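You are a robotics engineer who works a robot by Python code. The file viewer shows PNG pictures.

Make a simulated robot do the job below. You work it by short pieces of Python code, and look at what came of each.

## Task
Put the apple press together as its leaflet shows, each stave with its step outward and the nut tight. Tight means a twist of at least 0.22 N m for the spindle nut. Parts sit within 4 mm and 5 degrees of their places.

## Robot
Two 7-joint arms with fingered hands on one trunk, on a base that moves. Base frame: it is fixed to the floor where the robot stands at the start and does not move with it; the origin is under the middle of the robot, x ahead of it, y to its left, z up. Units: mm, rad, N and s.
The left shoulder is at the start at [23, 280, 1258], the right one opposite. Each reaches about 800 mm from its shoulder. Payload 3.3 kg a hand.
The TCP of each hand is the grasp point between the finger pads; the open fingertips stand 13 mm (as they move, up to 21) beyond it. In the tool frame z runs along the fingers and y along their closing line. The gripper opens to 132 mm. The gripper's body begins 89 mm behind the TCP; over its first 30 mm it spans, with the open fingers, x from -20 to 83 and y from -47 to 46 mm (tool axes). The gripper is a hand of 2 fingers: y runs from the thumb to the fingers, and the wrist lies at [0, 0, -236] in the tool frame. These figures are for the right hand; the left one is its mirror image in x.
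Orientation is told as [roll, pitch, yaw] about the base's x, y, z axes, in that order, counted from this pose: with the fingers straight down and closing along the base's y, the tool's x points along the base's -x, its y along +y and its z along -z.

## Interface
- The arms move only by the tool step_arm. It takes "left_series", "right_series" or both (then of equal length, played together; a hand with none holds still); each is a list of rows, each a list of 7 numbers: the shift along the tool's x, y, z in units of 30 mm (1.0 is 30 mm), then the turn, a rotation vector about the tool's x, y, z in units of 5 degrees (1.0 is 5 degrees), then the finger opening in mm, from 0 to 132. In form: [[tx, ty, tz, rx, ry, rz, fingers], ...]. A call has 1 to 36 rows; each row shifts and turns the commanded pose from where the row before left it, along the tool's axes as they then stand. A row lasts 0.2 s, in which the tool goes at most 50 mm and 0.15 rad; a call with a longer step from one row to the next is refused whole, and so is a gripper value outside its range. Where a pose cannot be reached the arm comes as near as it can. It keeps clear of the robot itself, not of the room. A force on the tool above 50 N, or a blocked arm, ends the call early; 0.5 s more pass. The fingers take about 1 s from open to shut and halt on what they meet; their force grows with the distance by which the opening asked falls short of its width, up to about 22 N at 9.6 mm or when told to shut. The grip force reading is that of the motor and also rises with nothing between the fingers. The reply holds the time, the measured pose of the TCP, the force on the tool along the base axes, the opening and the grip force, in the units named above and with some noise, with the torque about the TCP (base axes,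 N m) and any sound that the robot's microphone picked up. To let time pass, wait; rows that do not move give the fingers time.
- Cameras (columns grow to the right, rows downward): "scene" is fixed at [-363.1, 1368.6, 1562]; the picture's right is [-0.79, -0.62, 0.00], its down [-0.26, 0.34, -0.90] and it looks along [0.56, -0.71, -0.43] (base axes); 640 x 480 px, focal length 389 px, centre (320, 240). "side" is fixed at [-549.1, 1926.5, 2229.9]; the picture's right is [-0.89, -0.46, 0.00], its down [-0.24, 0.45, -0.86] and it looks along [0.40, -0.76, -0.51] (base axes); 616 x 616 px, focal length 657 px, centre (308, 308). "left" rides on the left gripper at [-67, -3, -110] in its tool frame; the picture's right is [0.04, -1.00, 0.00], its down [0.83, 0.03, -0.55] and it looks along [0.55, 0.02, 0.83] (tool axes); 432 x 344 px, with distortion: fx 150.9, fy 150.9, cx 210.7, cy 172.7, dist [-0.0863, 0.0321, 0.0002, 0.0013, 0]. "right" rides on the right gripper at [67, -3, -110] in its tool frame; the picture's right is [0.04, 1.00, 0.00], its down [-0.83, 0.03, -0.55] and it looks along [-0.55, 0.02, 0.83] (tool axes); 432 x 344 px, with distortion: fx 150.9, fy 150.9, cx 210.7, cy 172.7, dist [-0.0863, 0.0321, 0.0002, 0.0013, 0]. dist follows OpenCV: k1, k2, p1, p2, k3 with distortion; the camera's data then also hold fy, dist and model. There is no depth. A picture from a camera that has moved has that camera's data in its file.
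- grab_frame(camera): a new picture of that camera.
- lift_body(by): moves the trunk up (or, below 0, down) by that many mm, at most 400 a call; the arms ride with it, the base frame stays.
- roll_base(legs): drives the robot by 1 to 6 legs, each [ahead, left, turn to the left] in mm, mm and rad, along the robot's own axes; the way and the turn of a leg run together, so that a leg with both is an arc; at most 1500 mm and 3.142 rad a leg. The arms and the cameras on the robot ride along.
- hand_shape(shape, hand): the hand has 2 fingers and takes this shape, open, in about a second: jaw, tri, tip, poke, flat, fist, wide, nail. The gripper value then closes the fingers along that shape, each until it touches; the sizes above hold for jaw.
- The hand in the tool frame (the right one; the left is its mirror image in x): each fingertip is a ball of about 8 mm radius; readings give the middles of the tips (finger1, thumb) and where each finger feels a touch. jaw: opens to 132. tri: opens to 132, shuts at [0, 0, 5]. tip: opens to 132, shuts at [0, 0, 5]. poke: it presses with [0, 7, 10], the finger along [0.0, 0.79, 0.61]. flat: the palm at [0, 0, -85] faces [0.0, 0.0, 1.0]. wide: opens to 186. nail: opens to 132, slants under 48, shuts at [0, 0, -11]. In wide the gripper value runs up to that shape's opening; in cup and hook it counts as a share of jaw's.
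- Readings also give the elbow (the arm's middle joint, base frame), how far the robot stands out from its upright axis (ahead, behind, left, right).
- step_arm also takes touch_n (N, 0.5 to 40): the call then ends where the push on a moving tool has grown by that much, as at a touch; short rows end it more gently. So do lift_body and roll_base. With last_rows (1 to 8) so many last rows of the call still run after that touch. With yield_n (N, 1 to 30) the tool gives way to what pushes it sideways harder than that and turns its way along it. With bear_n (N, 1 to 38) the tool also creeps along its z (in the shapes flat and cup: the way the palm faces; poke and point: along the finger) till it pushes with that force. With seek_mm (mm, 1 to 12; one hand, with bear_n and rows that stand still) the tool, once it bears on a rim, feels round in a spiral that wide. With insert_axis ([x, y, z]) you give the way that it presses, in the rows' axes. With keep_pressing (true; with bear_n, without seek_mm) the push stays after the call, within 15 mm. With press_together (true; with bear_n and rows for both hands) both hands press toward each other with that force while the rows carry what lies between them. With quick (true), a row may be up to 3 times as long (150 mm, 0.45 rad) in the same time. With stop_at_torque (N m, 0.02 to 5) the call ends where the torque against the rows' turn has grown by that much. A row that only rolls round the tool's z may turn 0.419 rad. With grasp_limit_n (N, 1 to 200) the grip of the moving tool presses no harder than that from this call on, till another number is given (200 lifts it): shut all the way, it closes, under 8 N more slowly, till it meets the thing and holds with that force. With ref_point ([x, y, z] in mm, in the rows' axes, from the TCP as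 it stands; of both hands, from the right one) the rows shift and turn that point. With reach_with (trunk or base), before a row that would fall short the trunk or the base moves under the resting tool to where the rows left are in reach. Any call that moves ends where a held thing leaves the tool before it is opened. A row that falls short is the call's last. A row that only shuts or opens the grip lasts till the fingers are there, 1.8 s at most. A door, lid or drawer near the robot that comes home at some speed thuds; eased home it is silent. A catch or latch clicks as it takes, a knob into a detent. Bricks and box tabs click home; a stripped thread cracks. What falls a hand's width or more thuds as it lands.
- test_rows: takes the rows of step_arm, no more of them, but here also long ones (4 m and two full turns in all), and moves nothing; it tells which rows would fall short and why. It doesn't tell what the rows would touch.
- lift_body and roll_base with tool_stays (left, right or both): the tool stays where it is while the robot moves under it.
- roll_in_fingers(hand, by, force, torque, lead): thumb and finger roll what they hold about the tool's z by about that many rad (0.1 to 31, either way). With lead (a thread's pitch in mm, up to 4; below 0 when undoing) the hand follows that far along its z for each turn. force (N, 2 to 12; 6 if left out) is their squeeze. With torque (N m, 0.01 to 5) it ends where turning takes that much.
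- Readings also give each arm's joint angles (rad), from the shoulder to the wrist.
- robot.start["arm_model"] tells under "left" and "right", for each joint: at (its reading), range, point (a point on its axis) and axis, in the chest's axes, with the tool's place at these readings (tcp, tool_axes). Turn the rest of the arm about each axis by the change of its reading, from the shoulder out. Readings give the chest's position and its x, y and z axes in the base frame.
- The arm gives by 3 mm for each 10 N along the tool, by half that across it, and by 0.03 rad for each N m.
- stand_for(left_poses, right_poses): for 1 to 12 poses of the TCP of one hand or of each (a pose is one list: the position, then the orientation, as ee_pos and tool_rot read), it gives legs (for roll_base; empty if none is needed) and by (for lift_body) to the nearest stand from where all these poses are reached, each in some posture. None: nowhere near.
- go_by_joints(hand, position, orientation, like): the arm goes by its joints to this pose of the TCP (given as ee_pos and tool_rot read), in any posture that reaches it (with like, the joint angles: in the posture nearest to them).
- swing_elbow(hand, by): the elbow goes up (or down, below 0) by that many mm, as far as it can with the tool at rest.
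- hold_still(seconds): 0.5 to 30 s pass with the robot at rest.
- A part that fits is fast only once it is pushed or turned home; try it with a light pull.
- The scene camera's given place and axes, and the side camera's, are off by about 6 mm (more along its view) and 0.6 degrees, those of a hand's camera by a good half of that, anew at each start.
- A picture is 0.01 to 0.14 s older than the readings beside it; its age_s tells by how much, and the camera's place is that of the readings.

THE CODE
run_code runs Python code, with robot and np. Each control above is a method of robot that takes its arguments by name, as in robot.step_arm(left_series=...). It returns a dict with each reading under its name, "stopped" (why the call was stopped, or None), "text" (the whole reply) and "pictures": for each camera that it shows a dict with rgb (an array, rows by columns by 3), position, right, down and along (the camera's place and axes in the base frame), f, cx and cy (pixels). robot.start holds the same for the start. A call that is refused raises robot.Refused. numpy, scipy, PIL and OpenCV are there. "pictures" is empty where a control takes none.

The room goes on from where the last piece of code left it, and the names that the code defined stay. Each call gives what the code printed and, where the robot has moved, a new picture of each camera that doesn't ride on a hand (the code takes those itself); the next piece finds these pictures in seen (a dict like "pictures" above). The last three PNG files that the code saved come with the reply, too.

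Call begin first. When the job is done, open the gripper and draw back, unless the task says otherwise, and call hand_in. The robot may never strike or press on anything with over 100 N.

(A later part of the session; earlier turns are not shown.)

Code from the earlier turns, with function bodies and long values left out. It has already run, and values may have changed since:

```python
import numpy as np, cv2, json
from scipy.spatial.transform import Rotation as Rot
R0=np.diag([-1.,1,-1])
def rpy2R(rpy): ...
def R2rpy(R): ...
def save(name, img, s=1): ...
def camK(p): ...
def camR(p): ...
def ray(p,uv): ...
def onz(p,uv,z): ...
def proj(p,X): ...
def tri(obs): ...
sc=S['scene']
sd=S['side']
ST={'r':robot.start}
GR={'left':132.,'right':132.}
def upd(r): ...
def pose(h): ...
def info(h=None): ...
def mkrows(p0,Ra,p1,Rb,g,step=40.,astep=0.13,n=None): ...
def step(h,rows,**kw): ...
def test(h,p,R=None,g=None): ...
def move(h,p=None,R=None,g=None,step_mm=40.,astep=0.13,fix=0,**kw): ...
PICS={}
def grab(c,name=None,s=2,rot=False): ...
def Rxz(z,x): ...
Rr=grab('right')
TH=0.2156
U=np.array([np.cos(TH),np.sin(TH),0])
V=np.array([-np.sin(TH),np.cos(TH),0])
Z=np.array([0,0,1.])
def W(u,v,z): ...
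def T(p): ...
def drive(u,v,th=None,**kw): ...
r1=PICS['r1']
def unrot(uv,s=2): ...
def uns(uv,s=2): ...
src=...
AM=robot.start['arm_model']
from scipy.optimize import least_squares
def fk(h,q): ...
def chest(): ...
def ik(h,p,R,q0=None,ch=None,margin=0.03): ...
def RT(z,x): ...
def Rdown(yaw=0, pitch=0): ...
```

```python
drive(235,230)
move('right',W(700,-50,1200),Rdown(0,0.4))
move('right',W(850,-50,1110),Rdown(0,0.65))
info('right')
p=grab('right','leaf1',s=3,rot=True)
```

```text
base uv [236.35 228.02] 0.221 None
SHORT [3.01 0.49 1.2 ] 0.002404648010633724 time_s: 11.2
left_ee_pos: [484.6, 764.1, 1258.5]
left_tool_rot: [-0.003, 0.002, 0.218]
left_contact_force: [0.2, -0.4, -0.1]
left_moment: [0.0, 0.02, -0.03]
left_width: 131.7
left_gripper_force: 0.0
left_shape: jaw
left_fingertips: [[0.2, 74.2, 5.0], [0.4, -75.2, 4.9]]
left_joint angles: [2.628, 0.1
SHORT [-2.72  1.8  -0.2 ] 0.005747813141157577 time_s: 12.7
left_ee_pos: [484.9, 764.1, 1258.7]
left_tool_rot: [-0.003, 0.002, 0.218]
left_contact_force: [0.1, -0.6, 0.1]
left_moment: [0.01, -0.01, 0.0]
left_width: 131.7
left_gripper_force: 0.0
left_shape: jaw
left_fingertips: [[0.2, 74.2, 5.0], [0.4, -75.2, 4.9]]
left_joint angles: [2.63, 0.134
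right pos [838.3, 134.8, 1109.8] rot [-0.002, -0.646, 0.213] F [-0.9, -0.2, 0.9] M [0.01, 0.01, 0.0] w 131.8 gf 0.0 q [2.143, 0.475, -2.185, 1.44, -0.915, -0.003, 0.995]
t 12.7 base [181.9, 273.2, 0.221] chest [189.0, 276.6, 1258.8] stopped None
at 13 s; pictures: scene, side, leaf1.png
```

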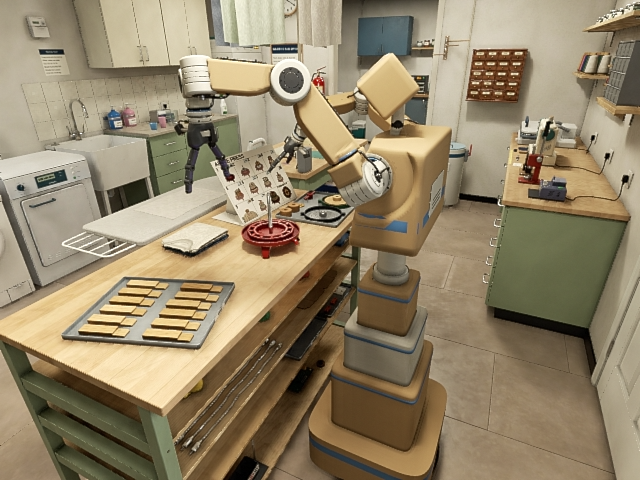

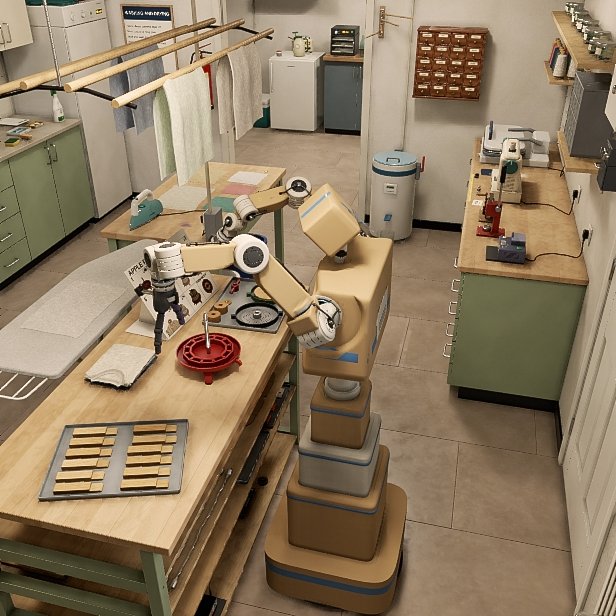

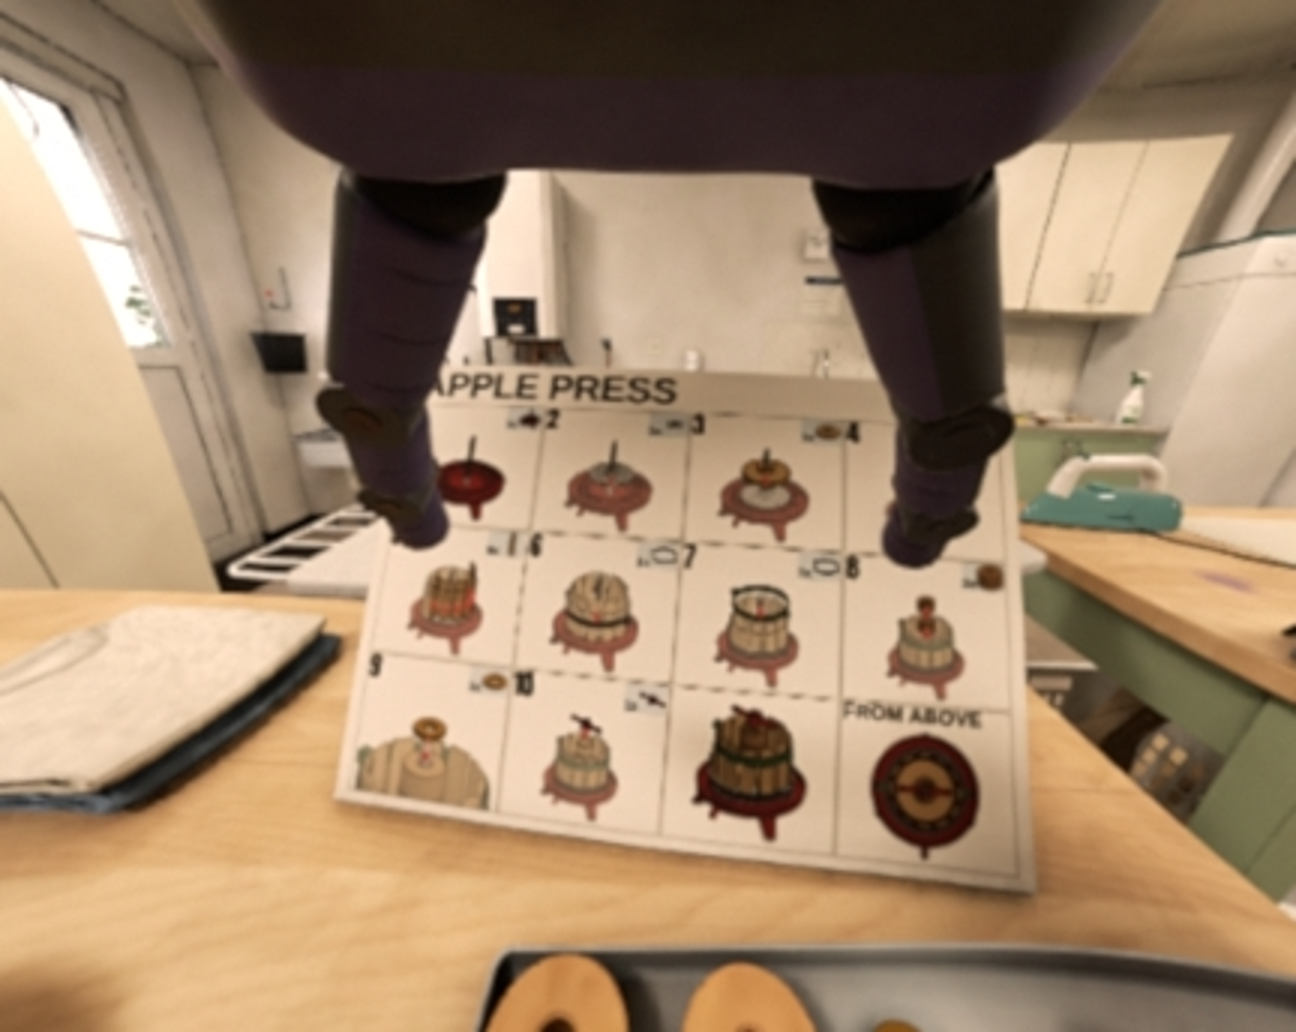

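```python
def unrot(uv,s=2): return np.array([431.5-uv[0]/s,343.5-uv[1]/s])
lf=PICS['leaf1'];r2=PICS['r2']
BL,e=tri([(lf,unrot((336,801),3)),(r1,unrot((326,256))),(r2,unrot((437,263)))]);print(T(BL),e)
BR,e=tri([(lf,unrot((1035,893),3)),(r1,unrot((529,272)))]);print(T(BR),e)
TR,e=tri([(lf,unrot((1012,383),3)),(r2,unrot((704,100))),(sd,(183,229))]);print(T(TR),e)
P1,e=tri([(lf,unrot((468,482),3)),(r2,unrot((476,146))),(r1,unrot((347,139)))]);print(T(P1),e)
P2,e=tri([(lf,unrot((612,490),3)),(r2,unrot((534,151))),(r1,unrot((401,143)))]);print(T(P2),e)
for i in range(5):
    r=upd(robot.hold_still(seconds=0.5));print(r['right_ee_pos'],r['right_tool_rot'],r['robot x, y, heading'],r['chest position'],r['right_contact_force'],r['right_moment'])
for i in range(3): print(grab('right')['position'])
print(r['text'])
```

```text
[916.11 155.96 890.  ] [1.1482389790548213, 2.3410307518634017, 1.464327615974557]
[ 888.62 -260.32  883.4 ] [1.4320024324472536, 1.4320024324471223]
[1020.91 -257.14 1144.77] [6.2866096582907005, 6.553288170243539, 11.53804289311197]
[1019.76   90.39 1072.05] [1.3291016405701568, 0.9576883011561967, 0.7712885356895982]
[1005.69   -9.77 1072.97] [1.241603566648625, 1.432260291205776, 1.4887692095994545]
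[840.3, 133.7, 1109.4] [-0.004, -0.649, 0.213] [181.9, 273.2, 0.221] [188.7, 276.7, 1258.8] [0.1, 0.4, -0.4] [0.04, 0.01, -0.01]
[840.2, 133.6, 1109.7] [-0.002, -0.649, 0.213] [181.9, 273.2, 0.221] [188.6, 276.6, 1258.8] [-0.3, 0.1, 0.2] [0.01, 0.0, 0.03]
[840.1, 133.6, 1109.7] [-0.002, -0.649, 0.213] [181.9, 273.2, 0.221] [188.5, 276.6, 1258.8] [1.0, -0.3, 0.0] [-0.02, -0.01, -0.02]
[840.1, 133.6, 1109.7] [-0.002, -0.649, 0.213] [181.9, 273.2, 0.221] [188.5, 276.6, 1258.8] [0.3, 0.1, 1.2] [0.0, 0.0, 0.0]
[840.1, 133.6, 1109.7] [-0.002, -0.649, 0.213] [181.9, 273.2, 0.221] [188.5, 276.6, 1258.8] [0.2, -0.1, -0.2] [0.01, 0.0, 0.0]
[ 721.7  107.3 1157.5]
[ 721.7  107.3 1157.5]
[ 721.7  107.3 1157.5]
time_s: 15.2
left_ee_pos: [484.7, 764.2, 1258.6]
left_tool_rot: [-0.003, 0.002, 0.218]
left_contact_force: [0.4, 0.6, -0.4]
left_mean force: [-0.14, -0.23, -0.04]
left_moment: [-0.01, -0.01, 0.01]
left_width: 131.7
left_gripper_force: 0.0
left_shape: jaw
left_fingertips: [[0.2, 74.2, 5.0], [0.4, -75.2, 4.9]]
left_joint angles: [2.628, 0.136, 2.45, 1.124, 1.379, 1.333, -0.867]
left_elbow: [290.9, 642.6, 1496.7]
right_ee_pos: [840.1, 133.6, 1109.7]
right_tool_rot: [-0.002, -0.649, 0.213]
right_contact_force: [0.2, -0.1, -0.2]
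right_mean force: [0.1, 0.05, -0.01]
right_moment: [0.01, 0.0, 0.0]
right_width: 131.8
right_gripper_force: 0.1
right_shape: jaw
right_fingertips: [[-0.7, 73.7, 4.6], [-0.4, -74.0, 4.6]]
right_joint angles: [2.142, 0.475, -2.185, 1.438, -0.911, -0.005, 0.993]
right_elbow: [522.7, -52.7, 1384.9]
trunk travel left (down, up): [-539.0, 222.0]
robot x, y, heading: [181.9, 273.2, 0.221]
stands out: [627.0, 297.0, 511.0, 469.0]
chest position: [188.5, 276.6, 1258.8]
chest axes: [[0.9763, 0.2159, -0.0161], [-0.2159, 0.9764, -0.0003], [0.0157, 0.0038, 0.9999]]
at 15 s; pictures: scene, side
```

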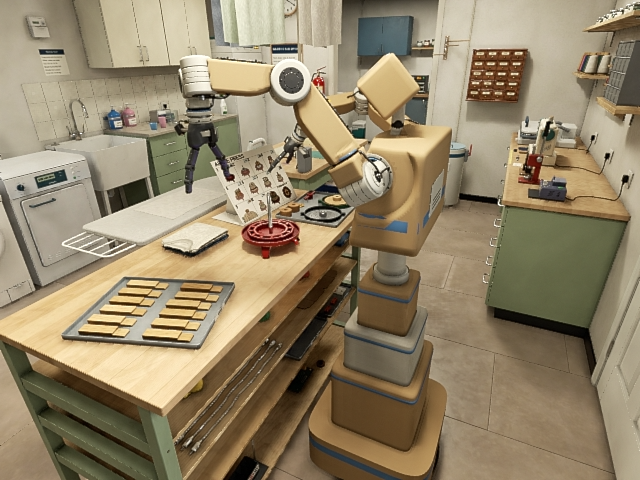

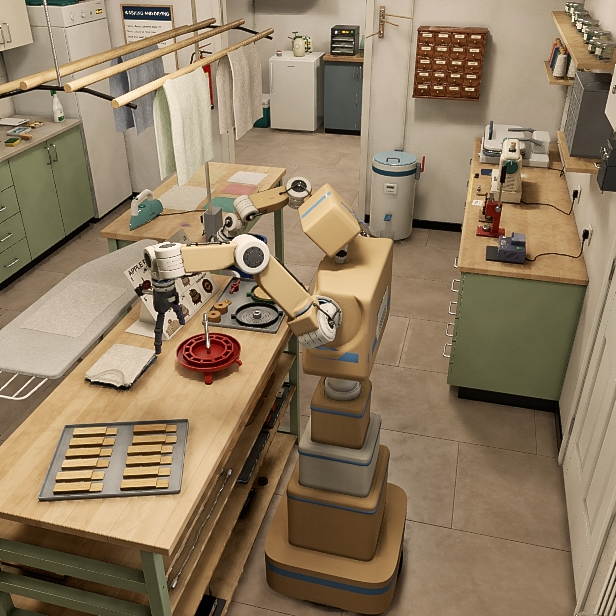

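```python
src=r'''
CMD={}
def sync(h=None):
    for hh in ([h] if h else ['left','right']): CMD[hh]=pose(hh)
def move(h,p=None,R=None,g=None,step_mm=40.,astep=0.13,settle=1,**kw):
    p0,Ra=pose(h)
    if R is None: R=Ra
    if p is None: p=p0
    if g is None: g=GR[h]
    rows=mkrows(p0,Ra,p,R,g,step_mm,astep)+[[0,0,0,0,0,0,g]]*settle
    r=step(h,rows,**kw)
    p0,Ra=pose(h); e=np.linalg.norm(p0-p); ea=Rot.from_matrix(Ra.T@R).magnitude()
    if (e>4 or ea>0.03) and not r['stopped']: print('SHORT',T(p0-np.array(p)),round(ea,3))
    return r
CAMOFF={'right':np.array([67,-3,-110.]),'left':np.array([-67,-3,-110.])}
'''
open('lib4.py','w').write(src); exec(src)
ex=BR-BL;ex[2]=0;ex/=np.linalg.norm(ex)
ey=(P1+P2)/2-BL;ey-=ex*(ey@ex);ey/=np.linalg.norm(ey)
en=np.cross(ex,ey);print(T(ex),T(ey),T(en))
def rect(p,x0,x1,y0,y1,s=4):
    xs,ys=np.meshgrid(np.arange(x0,x1,1/s),np.arange(y1,y0,-1/s))
    X=BL+xs.reshape(-1,1)*ex+ys.reshape(-1,1)*ey
    uv=proj(p,X).reshape(xs.shape+(2,)).astype(np.float32)
    return cv2.remap(p['rgb'],uv[...,0],uv[...,1],cv2.INTER_CUBIC)
save('rect.png',rect(lf,0,420,0,310,3))
def leafpose(x,y,d=150,pitch=0.9):
    R=Rdown(0,pitch);cam=BL+ex*x+ey*y+en*d
    p=cam-R@CAMOFF['right']
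    cl=min((p+R@np.array([0,s*75,5])-BL)@en-8 for s in (-1,1))
    return p,R,cl
for x,y in [(110,225),(310,225),(110,135),(310,135),(110,50),(310,50)]:
    p,R,cl=leafpose(x,y);print(T(p),round(cl),ik('right',p,R)[1],test('right',p,R)[:150])
```

```text
[-0.07 -1.    0.  ] [ 0.49 -0.03  0.87] [-0.87  0.06  0.5 ]
[1017.82   50.44 1143.86] 14 26.45797130337852 right hand would fall short: row 5 (row 5: the arm is stretched; short by 21.0 mm and 0.017 rad; no clear posture reaches the last pose from here; it 
[1004.64 -149.13 1143.86] 14 9.364661841821299 right hand would fall short: row 5 (row 5: joint 3 at its end (1 is at the shoulder); short by 7.0 mm and 0.0 rad; no clear posture reaches the last p
[ 973.35   53.38 1065.67] 14 0.02427959556907886 every row is in reach
right fingertips at the last pose, as now bent (base frame): [[925.0, 332.0, 1063.0], [956.0, 188.0, 1063.0]]
[ 960.17 -146.19 1065.67] 14 0.008737178170132642 every row is in reach
right fingertips at the last pose, as now bent (base frame): [[955.0, 135.0, 1063.0], [986.0, -10.0, 1063.0]]
[931.35  56.15 991.82] 14 0.006329116134790792 every row is in reach
right fingertips at the last pose, as now bent (base frame): [[883.0, 326.0, 989.0], [915.0, 182.0, 989.0]]
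[ 918.17 -143.41  991.82] 14 0.005794818687665596 every row is in reach
right fingertips at the last pose, as now bent (base frame): [[913.0, 129.0, 989.0], [945.0, -16.0, 989.0]]
at 15 s; pictures: scene, side, rect.png
```

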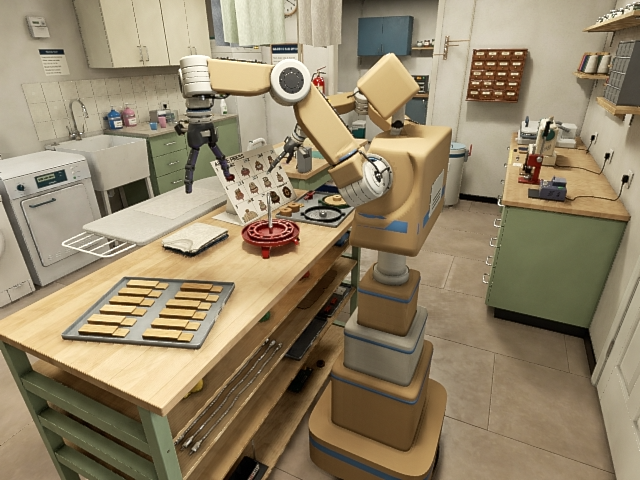

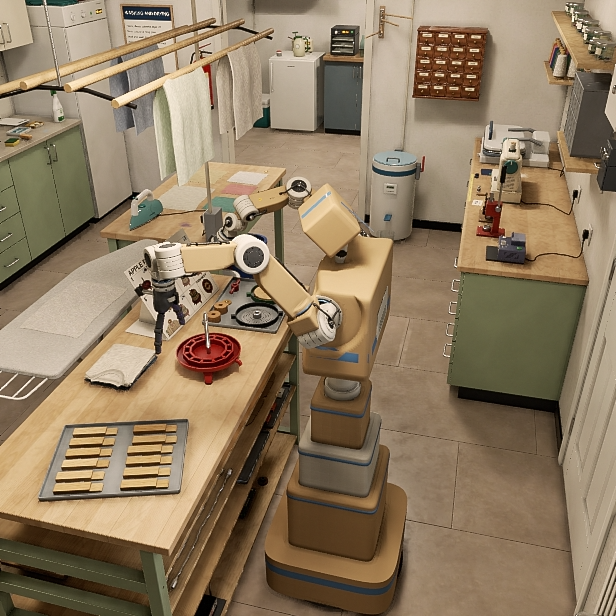

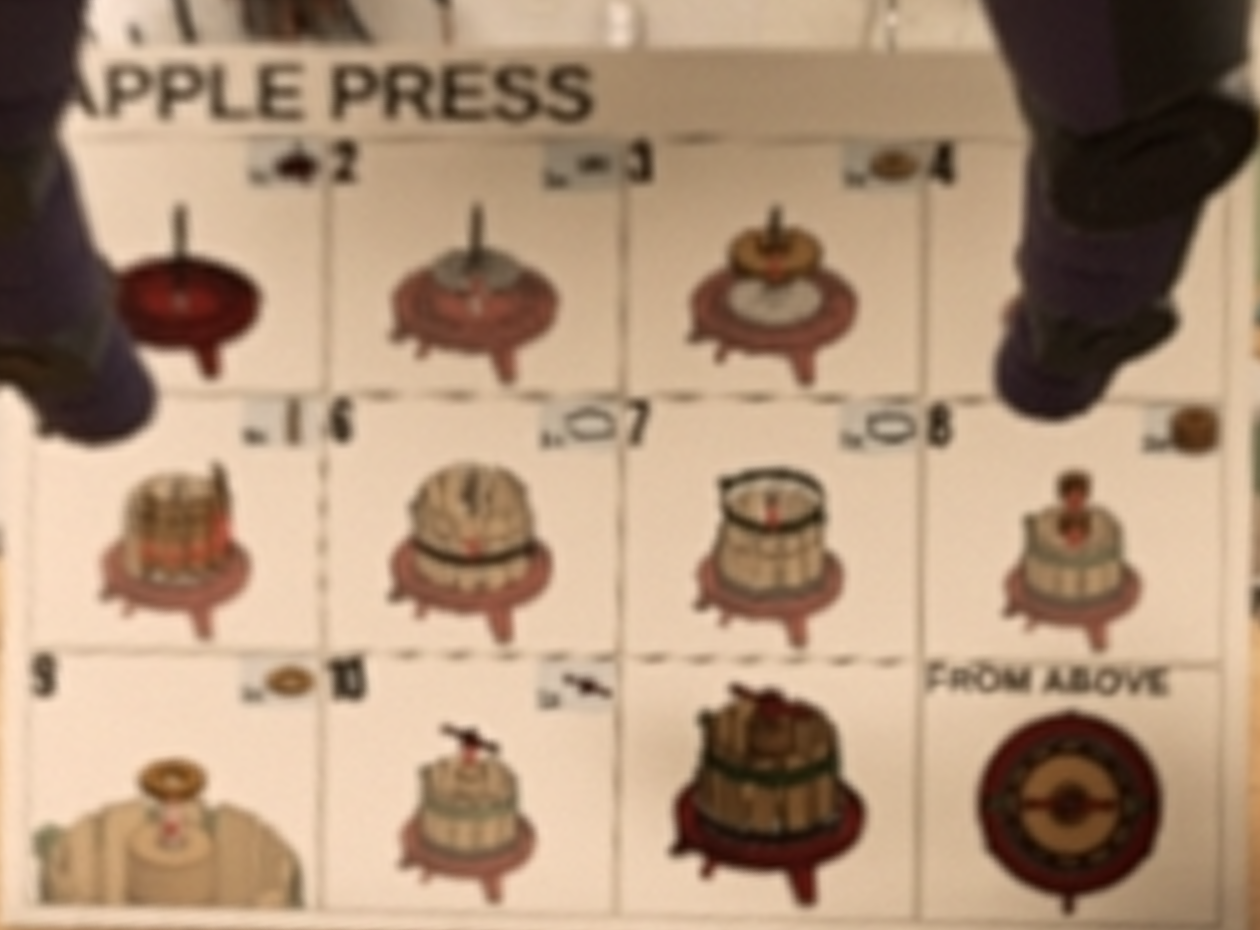

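```python
def grabavg(c,n=3):
    ps=[grab(c) for i in range(n)]
    p=dict(ps[-1]);p['rgb']=np.mean([q['rgb'].astype(float) for q in ps],0).round().astype(np.uint8);return p
def sharp(im,sig=3,a=1.0):
    f=im.astype(np.float32);return np.clip(f+a*(f-cv2.GaussianBlur(f,(0,0),sig)),0,255).astype(np.uint8)
LV={}
move('right',*leafpose(210,200,230)[:2])
for x,y in [(130,205),(310,215),(310,135),(110,135),(110,55),(310,55)]:
    p,R,cl=leafpose(x,y,165 if y<200 else 170,0.9 if y<200 else 1.0)
    move('right',p,R,settle=2)
    LV[(x,y)]=grabavg('right')
    print(x,y,round(cl),ST['r']['right_contact_force'])
move('right',*leafpose(210,135,260)[:2])
ks=list(LV)
save('t1.png',sharp(np.hstack([rect(LV[ks[0]],10,210,175,270,4),rect(LV[ks[1]],210,410,175,270,4)])))
save('t2.png',sharp(np.hstack([rect(LV[ks[3]],10,210,88,183,4),rect(LV[ks[2]],210,410,88,183,4)])))
save('t3.png',sharp(np.hstack([rect(LV[ks[4]],10,210,0,95,4),rect(LV[ks[5]],210,410,0,95,4)])))
```

```text
SHORT [-2.43 -2.72  3.77] 0.011
130 205 40 [0.2, -0.5, 0.2]
310 215 40 [-0.8, -0.2, 0.4]
310 135 29 [0.5, -0.3, 0.7]
110 135 29 [-0.2, -0.3, 0.1]
110 55 29 [0.9, 0.1, -0.2]
310 55 29 [-0.7, -0.2, -0.6]
at 30 s; pictures: scene, side, t1.png, t2.png, t3.png
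```

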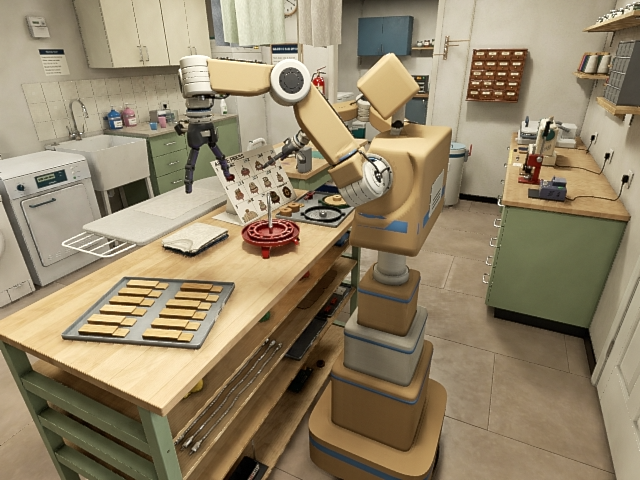

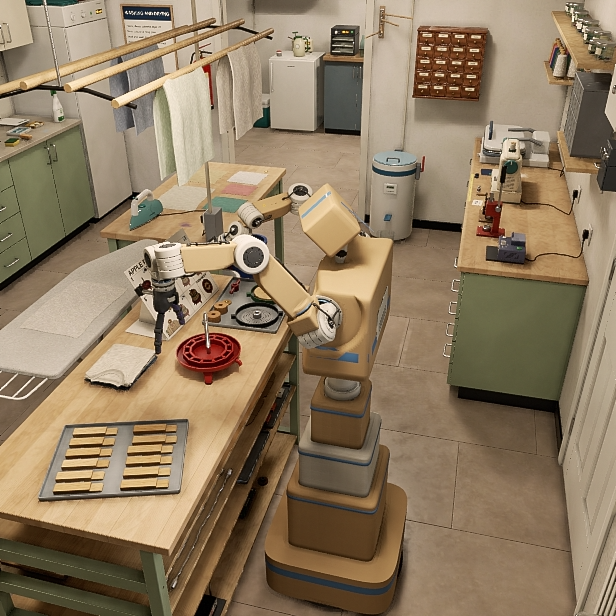

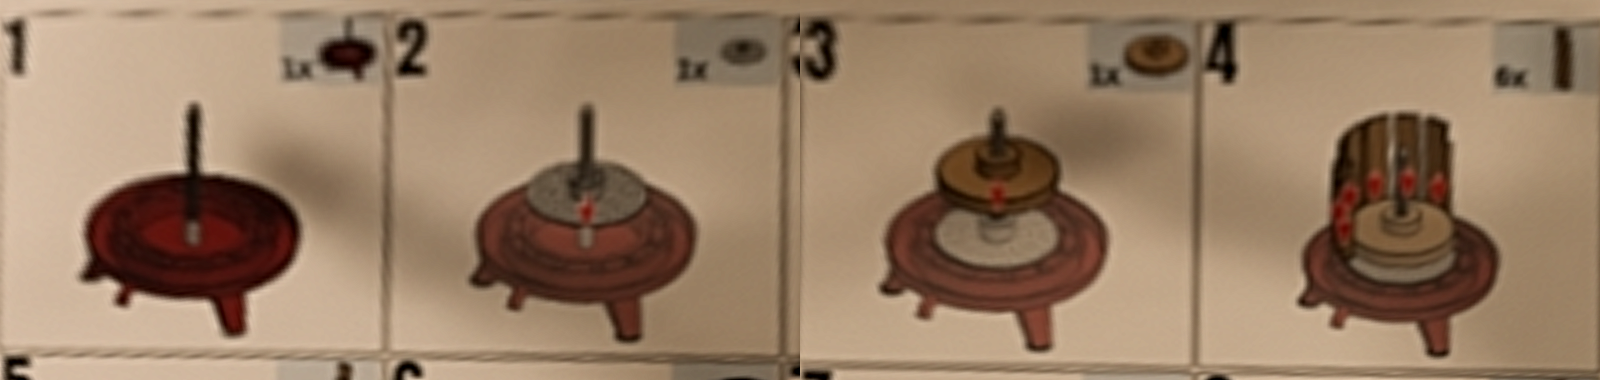

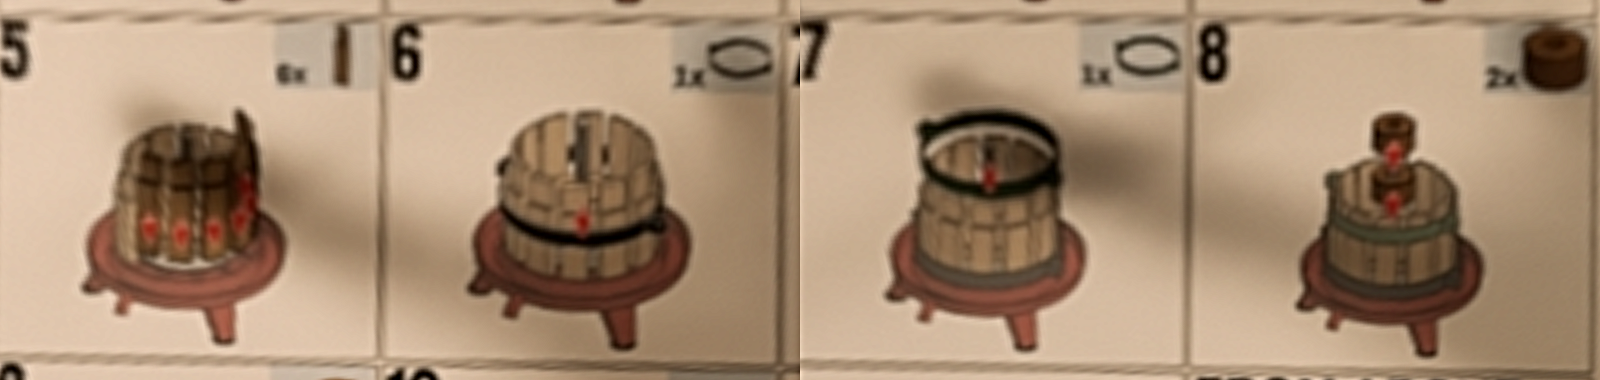

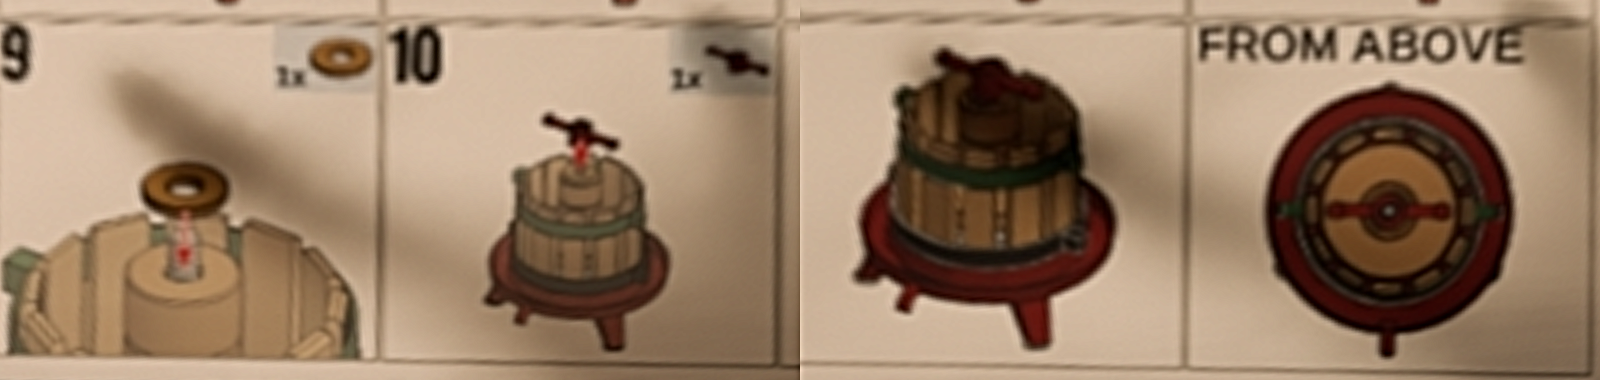

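```python
src=r'''
def ortho(p,u0,u1,v0,v1,z,s=3,grid=20,sh=True):
    # picture: up = +u, left = +v
    vs,us=np.meshgrid(np.arange(v1,v0,-1/s),np.arange(u1,u0,-1/s))
    X=us.reshape(-1,1)*U+vs.reshape(-1,1)*V+Z*z
    Xc=(X-np.array(p['position']))@camR(p).T
    uv=projfast(p,X).reshape(us.shape+(2,)).astype(np.float32)
    uv[(Xc[:,2]<=0.3*np.linalg.norm(Xc,axis=1)).reshape(us.shape)]=-10
    im=cv2.remap(p['rgb'],uv[...,0],uv[...,1],cv2.INTER_CUBIC)
    if sh: im=sharp(im,s*1.2,0.8)
    if grid:
        for u in np.arange(np.ceil(u0/grid)*grid,u1,grid):
            y=int(round((u1-u)*s));cv2.line(im,(0,y),(8,y),(0,255,255),1);cv2.putText(im,str(int(u)),(9,y+4),0,0.38,(0,255,255),1)
            for v in np.arange(np.ceil(v0/grid)*grid,v1,grid):
                cv2.circle(im,(int(round((v1-v)*s)),y),1,(0,255,255),-1)
        for v in np.arange(np.ceil(v0/grid)*grid,v1,grid):
            x=int(round((v1-v)*s));cv2.line(im,(x,0),(x,8),(0,255,255),1);cv2.putText(im,str(int(v)),(x-12,20),0,0.38,(0,255,255),1)
    return im
def projfast(p,X):
    X=np.atleast_2d(np.array(X,float));K,d=camK(p)
    Xc=(X-np.array(p['position']))@camR(p).T
    x=Xc[:,0]/Xc[:,2];y=Xc[:,1]/Xc[:,2];r2=x*x+y*y
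    k=1+d[0]*r2+d[1]*r2*r2+d[4]*r2**3
    xd=x*k+2*d[2]*x*y+d[3]*(r2+2*x*x);yd=y*k+d[2]*(r2+2*y*y)+2*d[3]*x*y
    return np.c_[K[0,0]*xd+K[0,2],K[1,1]*yd+K[1,2]]
def sharp(im,sig=3,a=1.0):
    f=im.astype(np.float32);return np.clip(f+a*(f-cv2.GaussianBlur(f,(0,0),sig)),0,255).astype(np.uint8)
def shot(c,name,n=2):
    ps=[robot.grab_frame(camera=c)['pictures'][c] for i in range(n)]
    p=dict(ps[-1]);p['rgb']=np.mean([q['rgb'].astype(float) for q in ps],0).round().astype(np.uint8)
    p['hand']=c
    if c in ('left','right'): p['tool']=pose(c)
    p['base']=ST['r']['robot x, y, heading']
    PICS[name]=p;return p
def show(name,s=3,rot=None,fn=None):
    p=PICS[name]
    if rot is None: rot=p.get('hand')=='right'
    im=p['rgb'][::-1,::-1] if rot else p['rgb']
    im=cv2.resize(np.ascontiguousarray(im),None,fx=s,fy=s,interpolation=cv2.INTER_CUBIC)
    save((fn or name)+'.png',sharp(im,s*1.0,0.7))
'''
open('lib5.py','w').write(src); exec(src)
move('right',W(740,-100,1100),Rdown(0,0.2))
move('right',W(700,-90,1010),Rdown(0,0),settle=3);shot('right','tr1');show('tr1')
move('right',W(700,-260,1010),Rdown(0,0),settle=3);shot('right','tr2');show('tr2')
move('right',W(790,-130,990),Rdown(0,0.1),settle=3);shot('right','tr3');show('tr3')
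info('right')
```

```text
SHORT [3.78 1.45 2.9 ] 0.007
right pos [799.9, 40.7, 989.6] rot [-0.004, -0.098, 0.217] F [0.0, 0.6, -0.1] M [0.0, -0.02, 0.0] w 131.8 gf 0.0 q [1.843, 0.302, -2.353, 0.724, -1.155, 0.635, 0.499]
t 37.3 base [181.9, 273.2, 0.221] chest [190.3, 276.7, 1255.9] stopped None
at 37 s; pictures: scene, side, tr1.png, tr2.png, tr3.png
```

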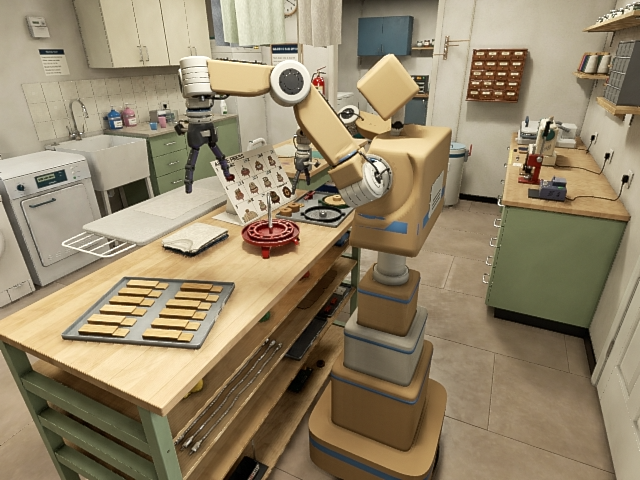

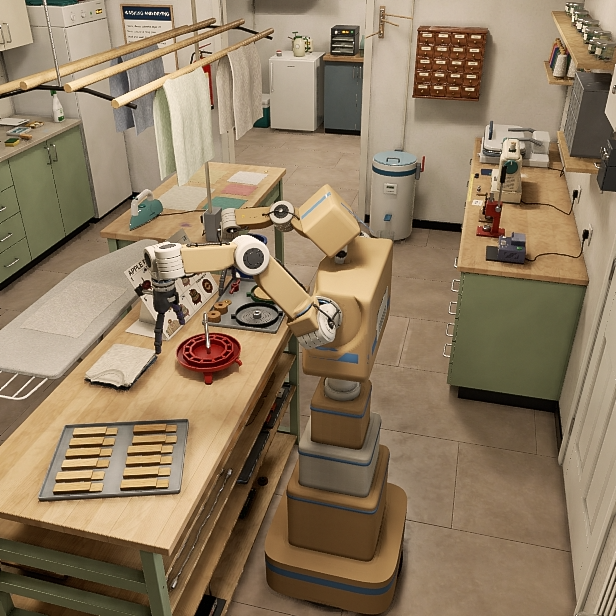

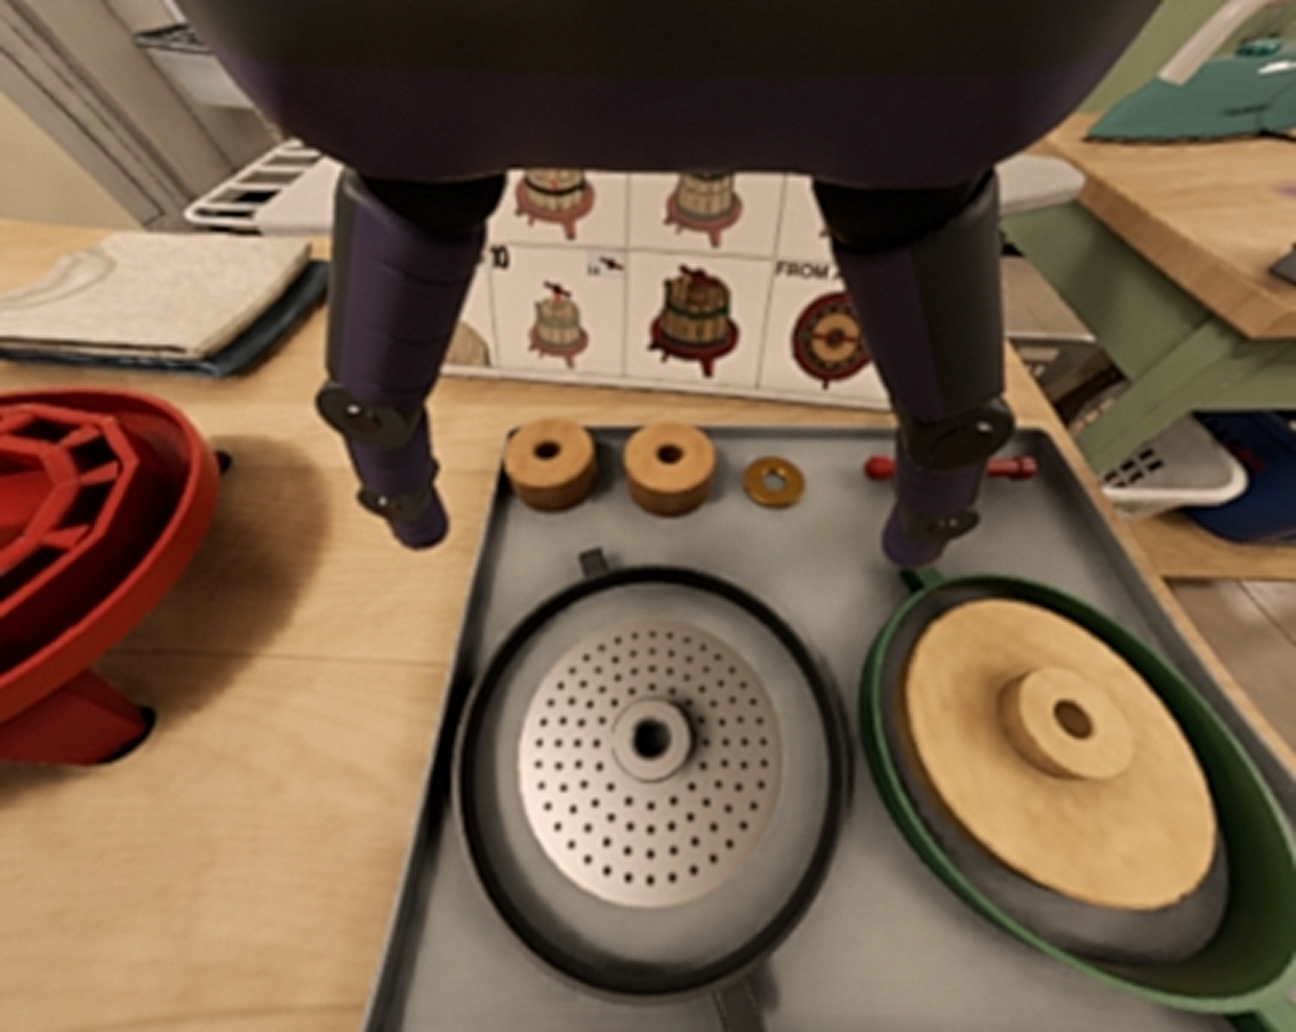

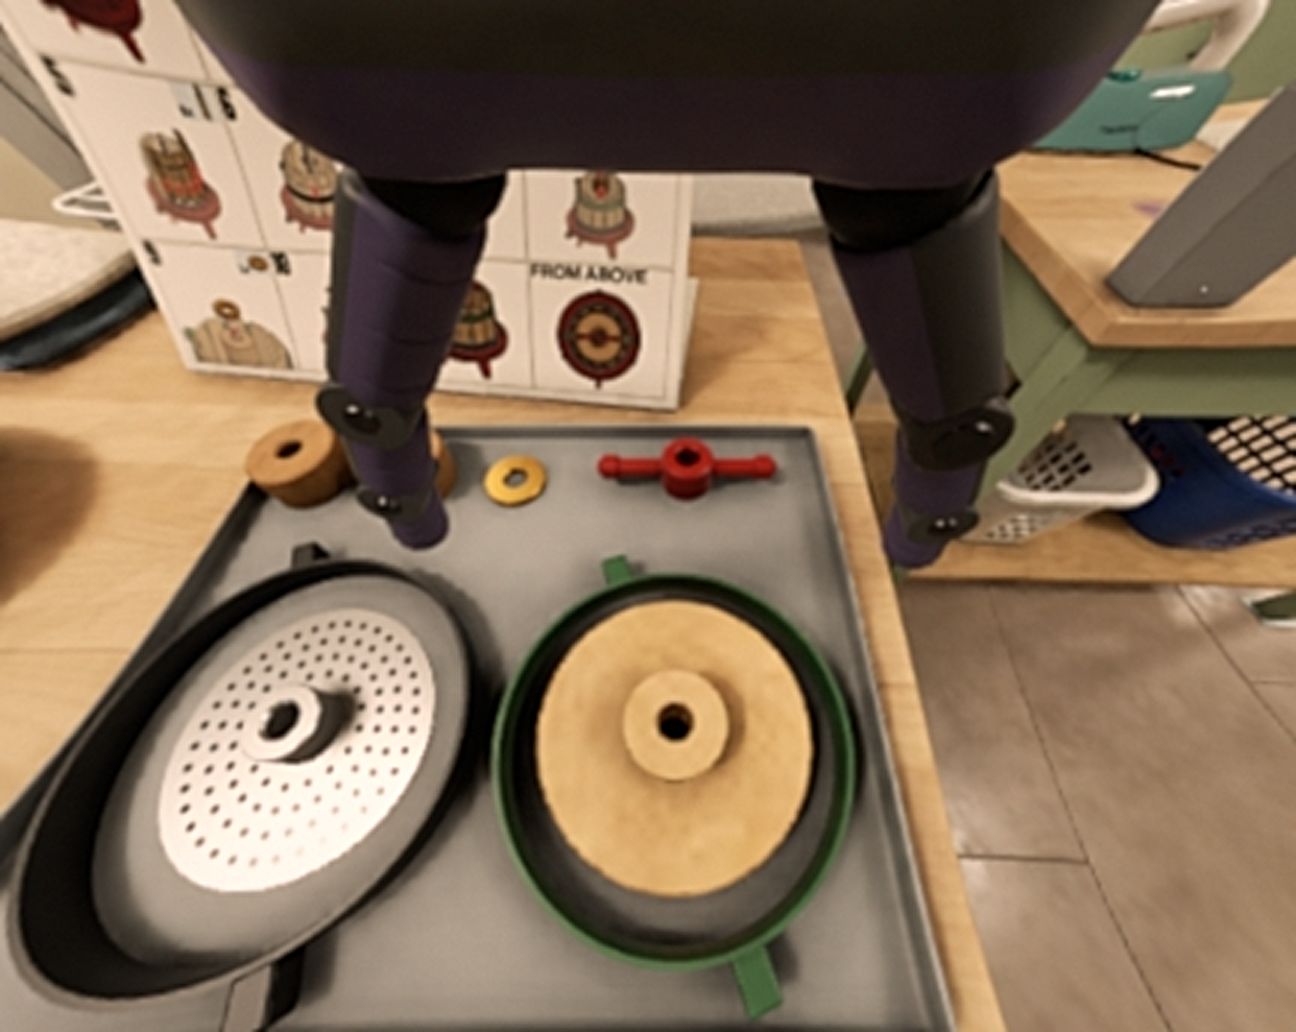

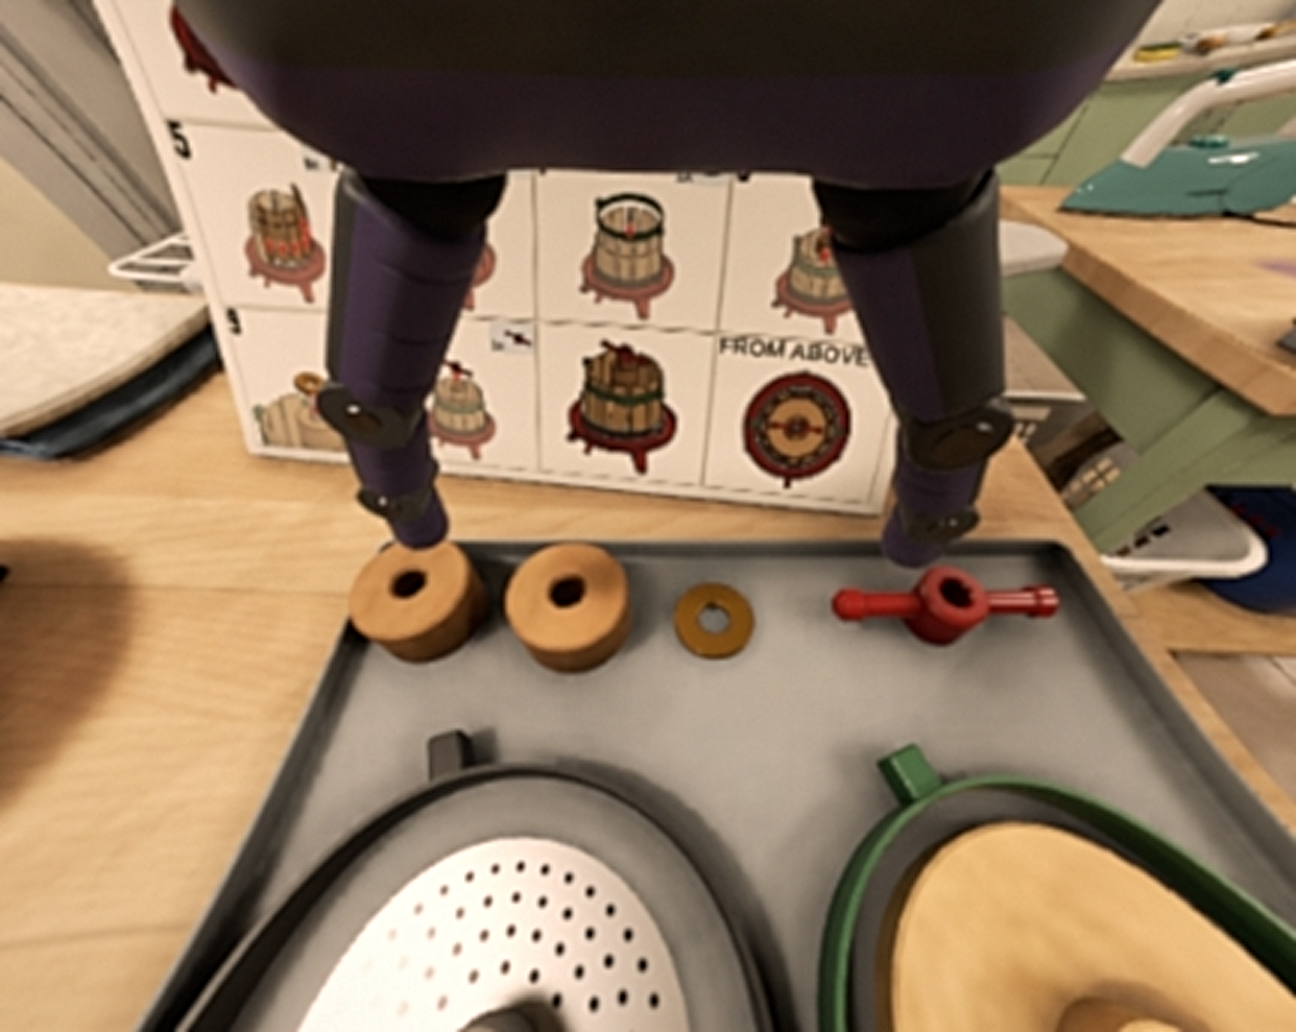

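```python
import time
def tcp_for_view(h,target,R,dist,off=0.0):
    # put target on the camera axis (off: angle toward the picture's top)
    sx=1 if h=='right' else -1
    a=np.arctan2(0.55,0.83)-off
    al=np.array([-sx*np.sin(a),0,np.cos(a)])
    return np.array(target)-R@(CAMOFF[h]+al*dist)
C=W(660,-80,890)
views=[('c1',0.8,0,230,0.2),('c2',1.5,0,230,0.25),('c3',0.0,-0.2,300,0.1),('c4',-0.8,0,230,0.2),('c5',-1.5,0,230,0.25),('c6',-0.3,0.35,230,0.1),('c7',0,0,190,0.05)]
for n,yaw,pit,d,off in views:
    R=Rdown(yaw,pit);p=tcp_for_view('right',C,R,d,off)
    t=test('right',p,R)
    print(n,T(p),t[:100])
    if t.startswith('every'):
        move('right',p,R,settle=4);shot('right',n)
ims=[PICS[n]['rgb'][::-1,::-1] for n,*_ in views if n in PICS]
while len(ims)%3: ims.append(ims[0]*0)
save('m.png',np.vstack([np.hstack(ims[i:i+3]) for i in range(0,len(ims),3)]))
```

```text
c1 [644.31 -91.84 993.14] every row is in reach
right fingertips at the last pose, as now bent (base frame): [[585.0, 88.0, 98
c2 [656.39 -88.43 997.2 ] every row is in reach
right fingertips at the last pose, as now bent (base frame): [[588.0, 42.0, 99
c3 [ 619.4   -77.   1056.76] every row is in reach
right fingertips at the last pose, as now bent (base frame): [[605.0, 128.0, 1
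c4 [648.62 -63.98 993.14] every row is in reach
right fingertips at the last pose, as now bent (base frame): [[688.0, 137.0, 9
c5 [662.38 -71.15 997.2 ] every row is in reach
right fingertips at the last pose, as now bent (base frame): [[731.0, 93.0, 99
c6 [594.13 -56.48 963.98] every row is in reach
right fingertips at the last pose, as now bent (base frame): [[600.0, 147.0, 9
c7 [630.09 -77.   943.43] every row is in reach
right fingertips at the last pose, as now bent (base frame): [[616.0, 132.0, 9
at 55 s; pictures: scene, side, m.png
```

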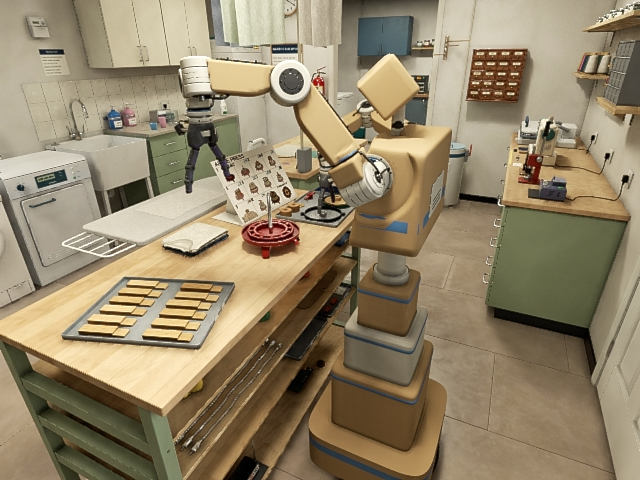

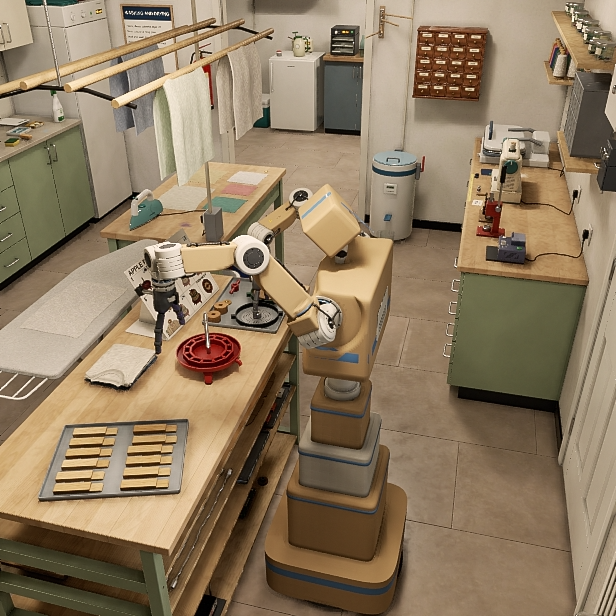

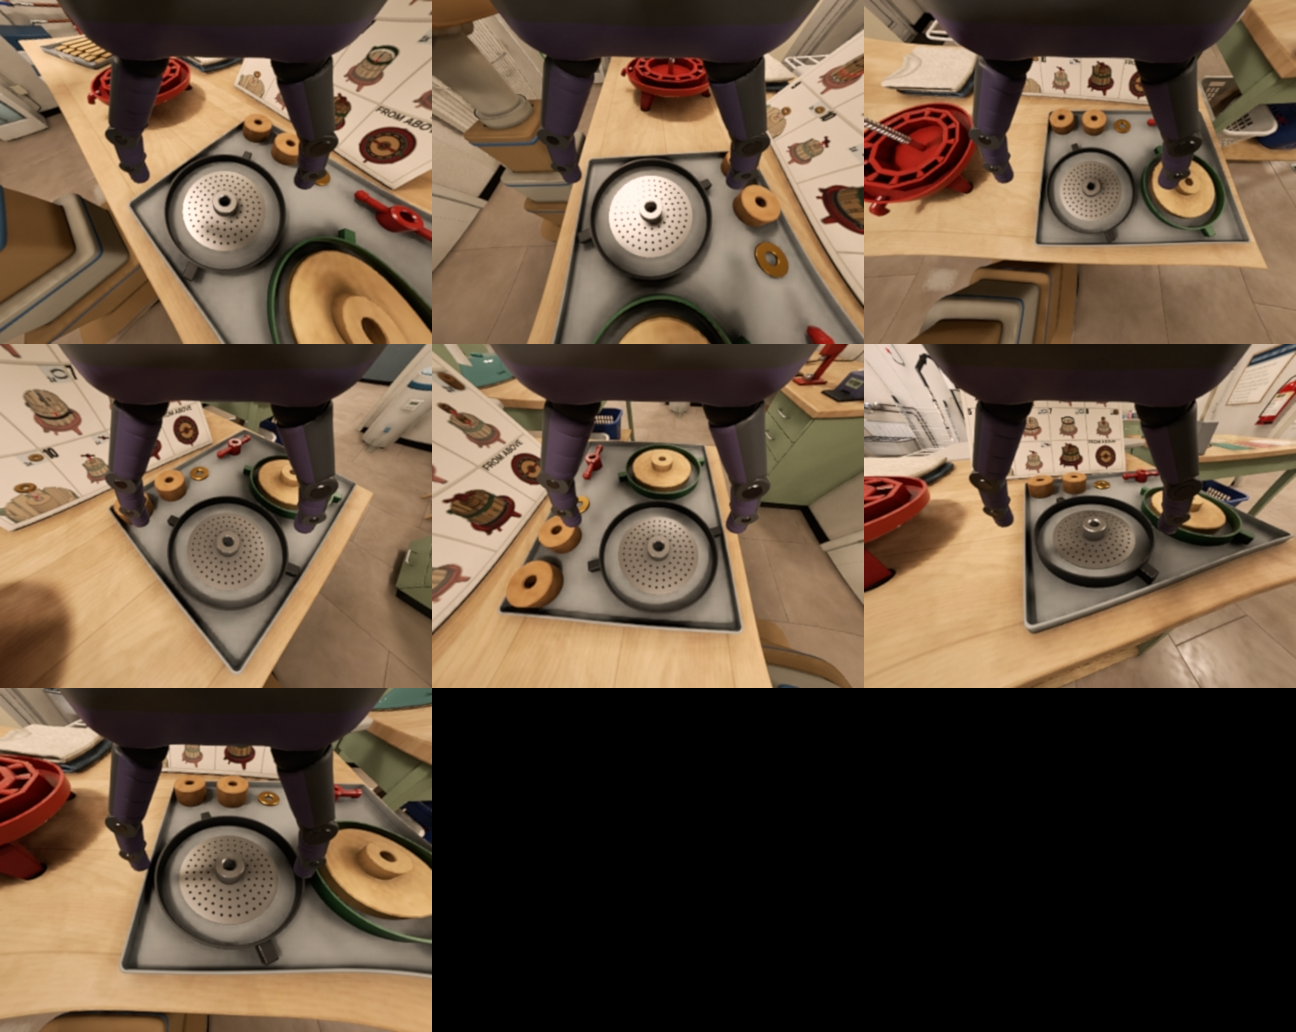

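```python
move('right',W(650,-80,1020),Rdown(0,0))
names=['tr1','tr2','c1','c2','c3','c4','c5','c6','c7']
ims=[ortho(PICS[n],590,740,-155,-5,888,3) for n in names]
save('m.png',np.vstack([np.hstack(ims[i:i+3]) for i in range(0,len(ims),3)]))
```

```text
at 56 s; pictures: scene, side, m.png
```

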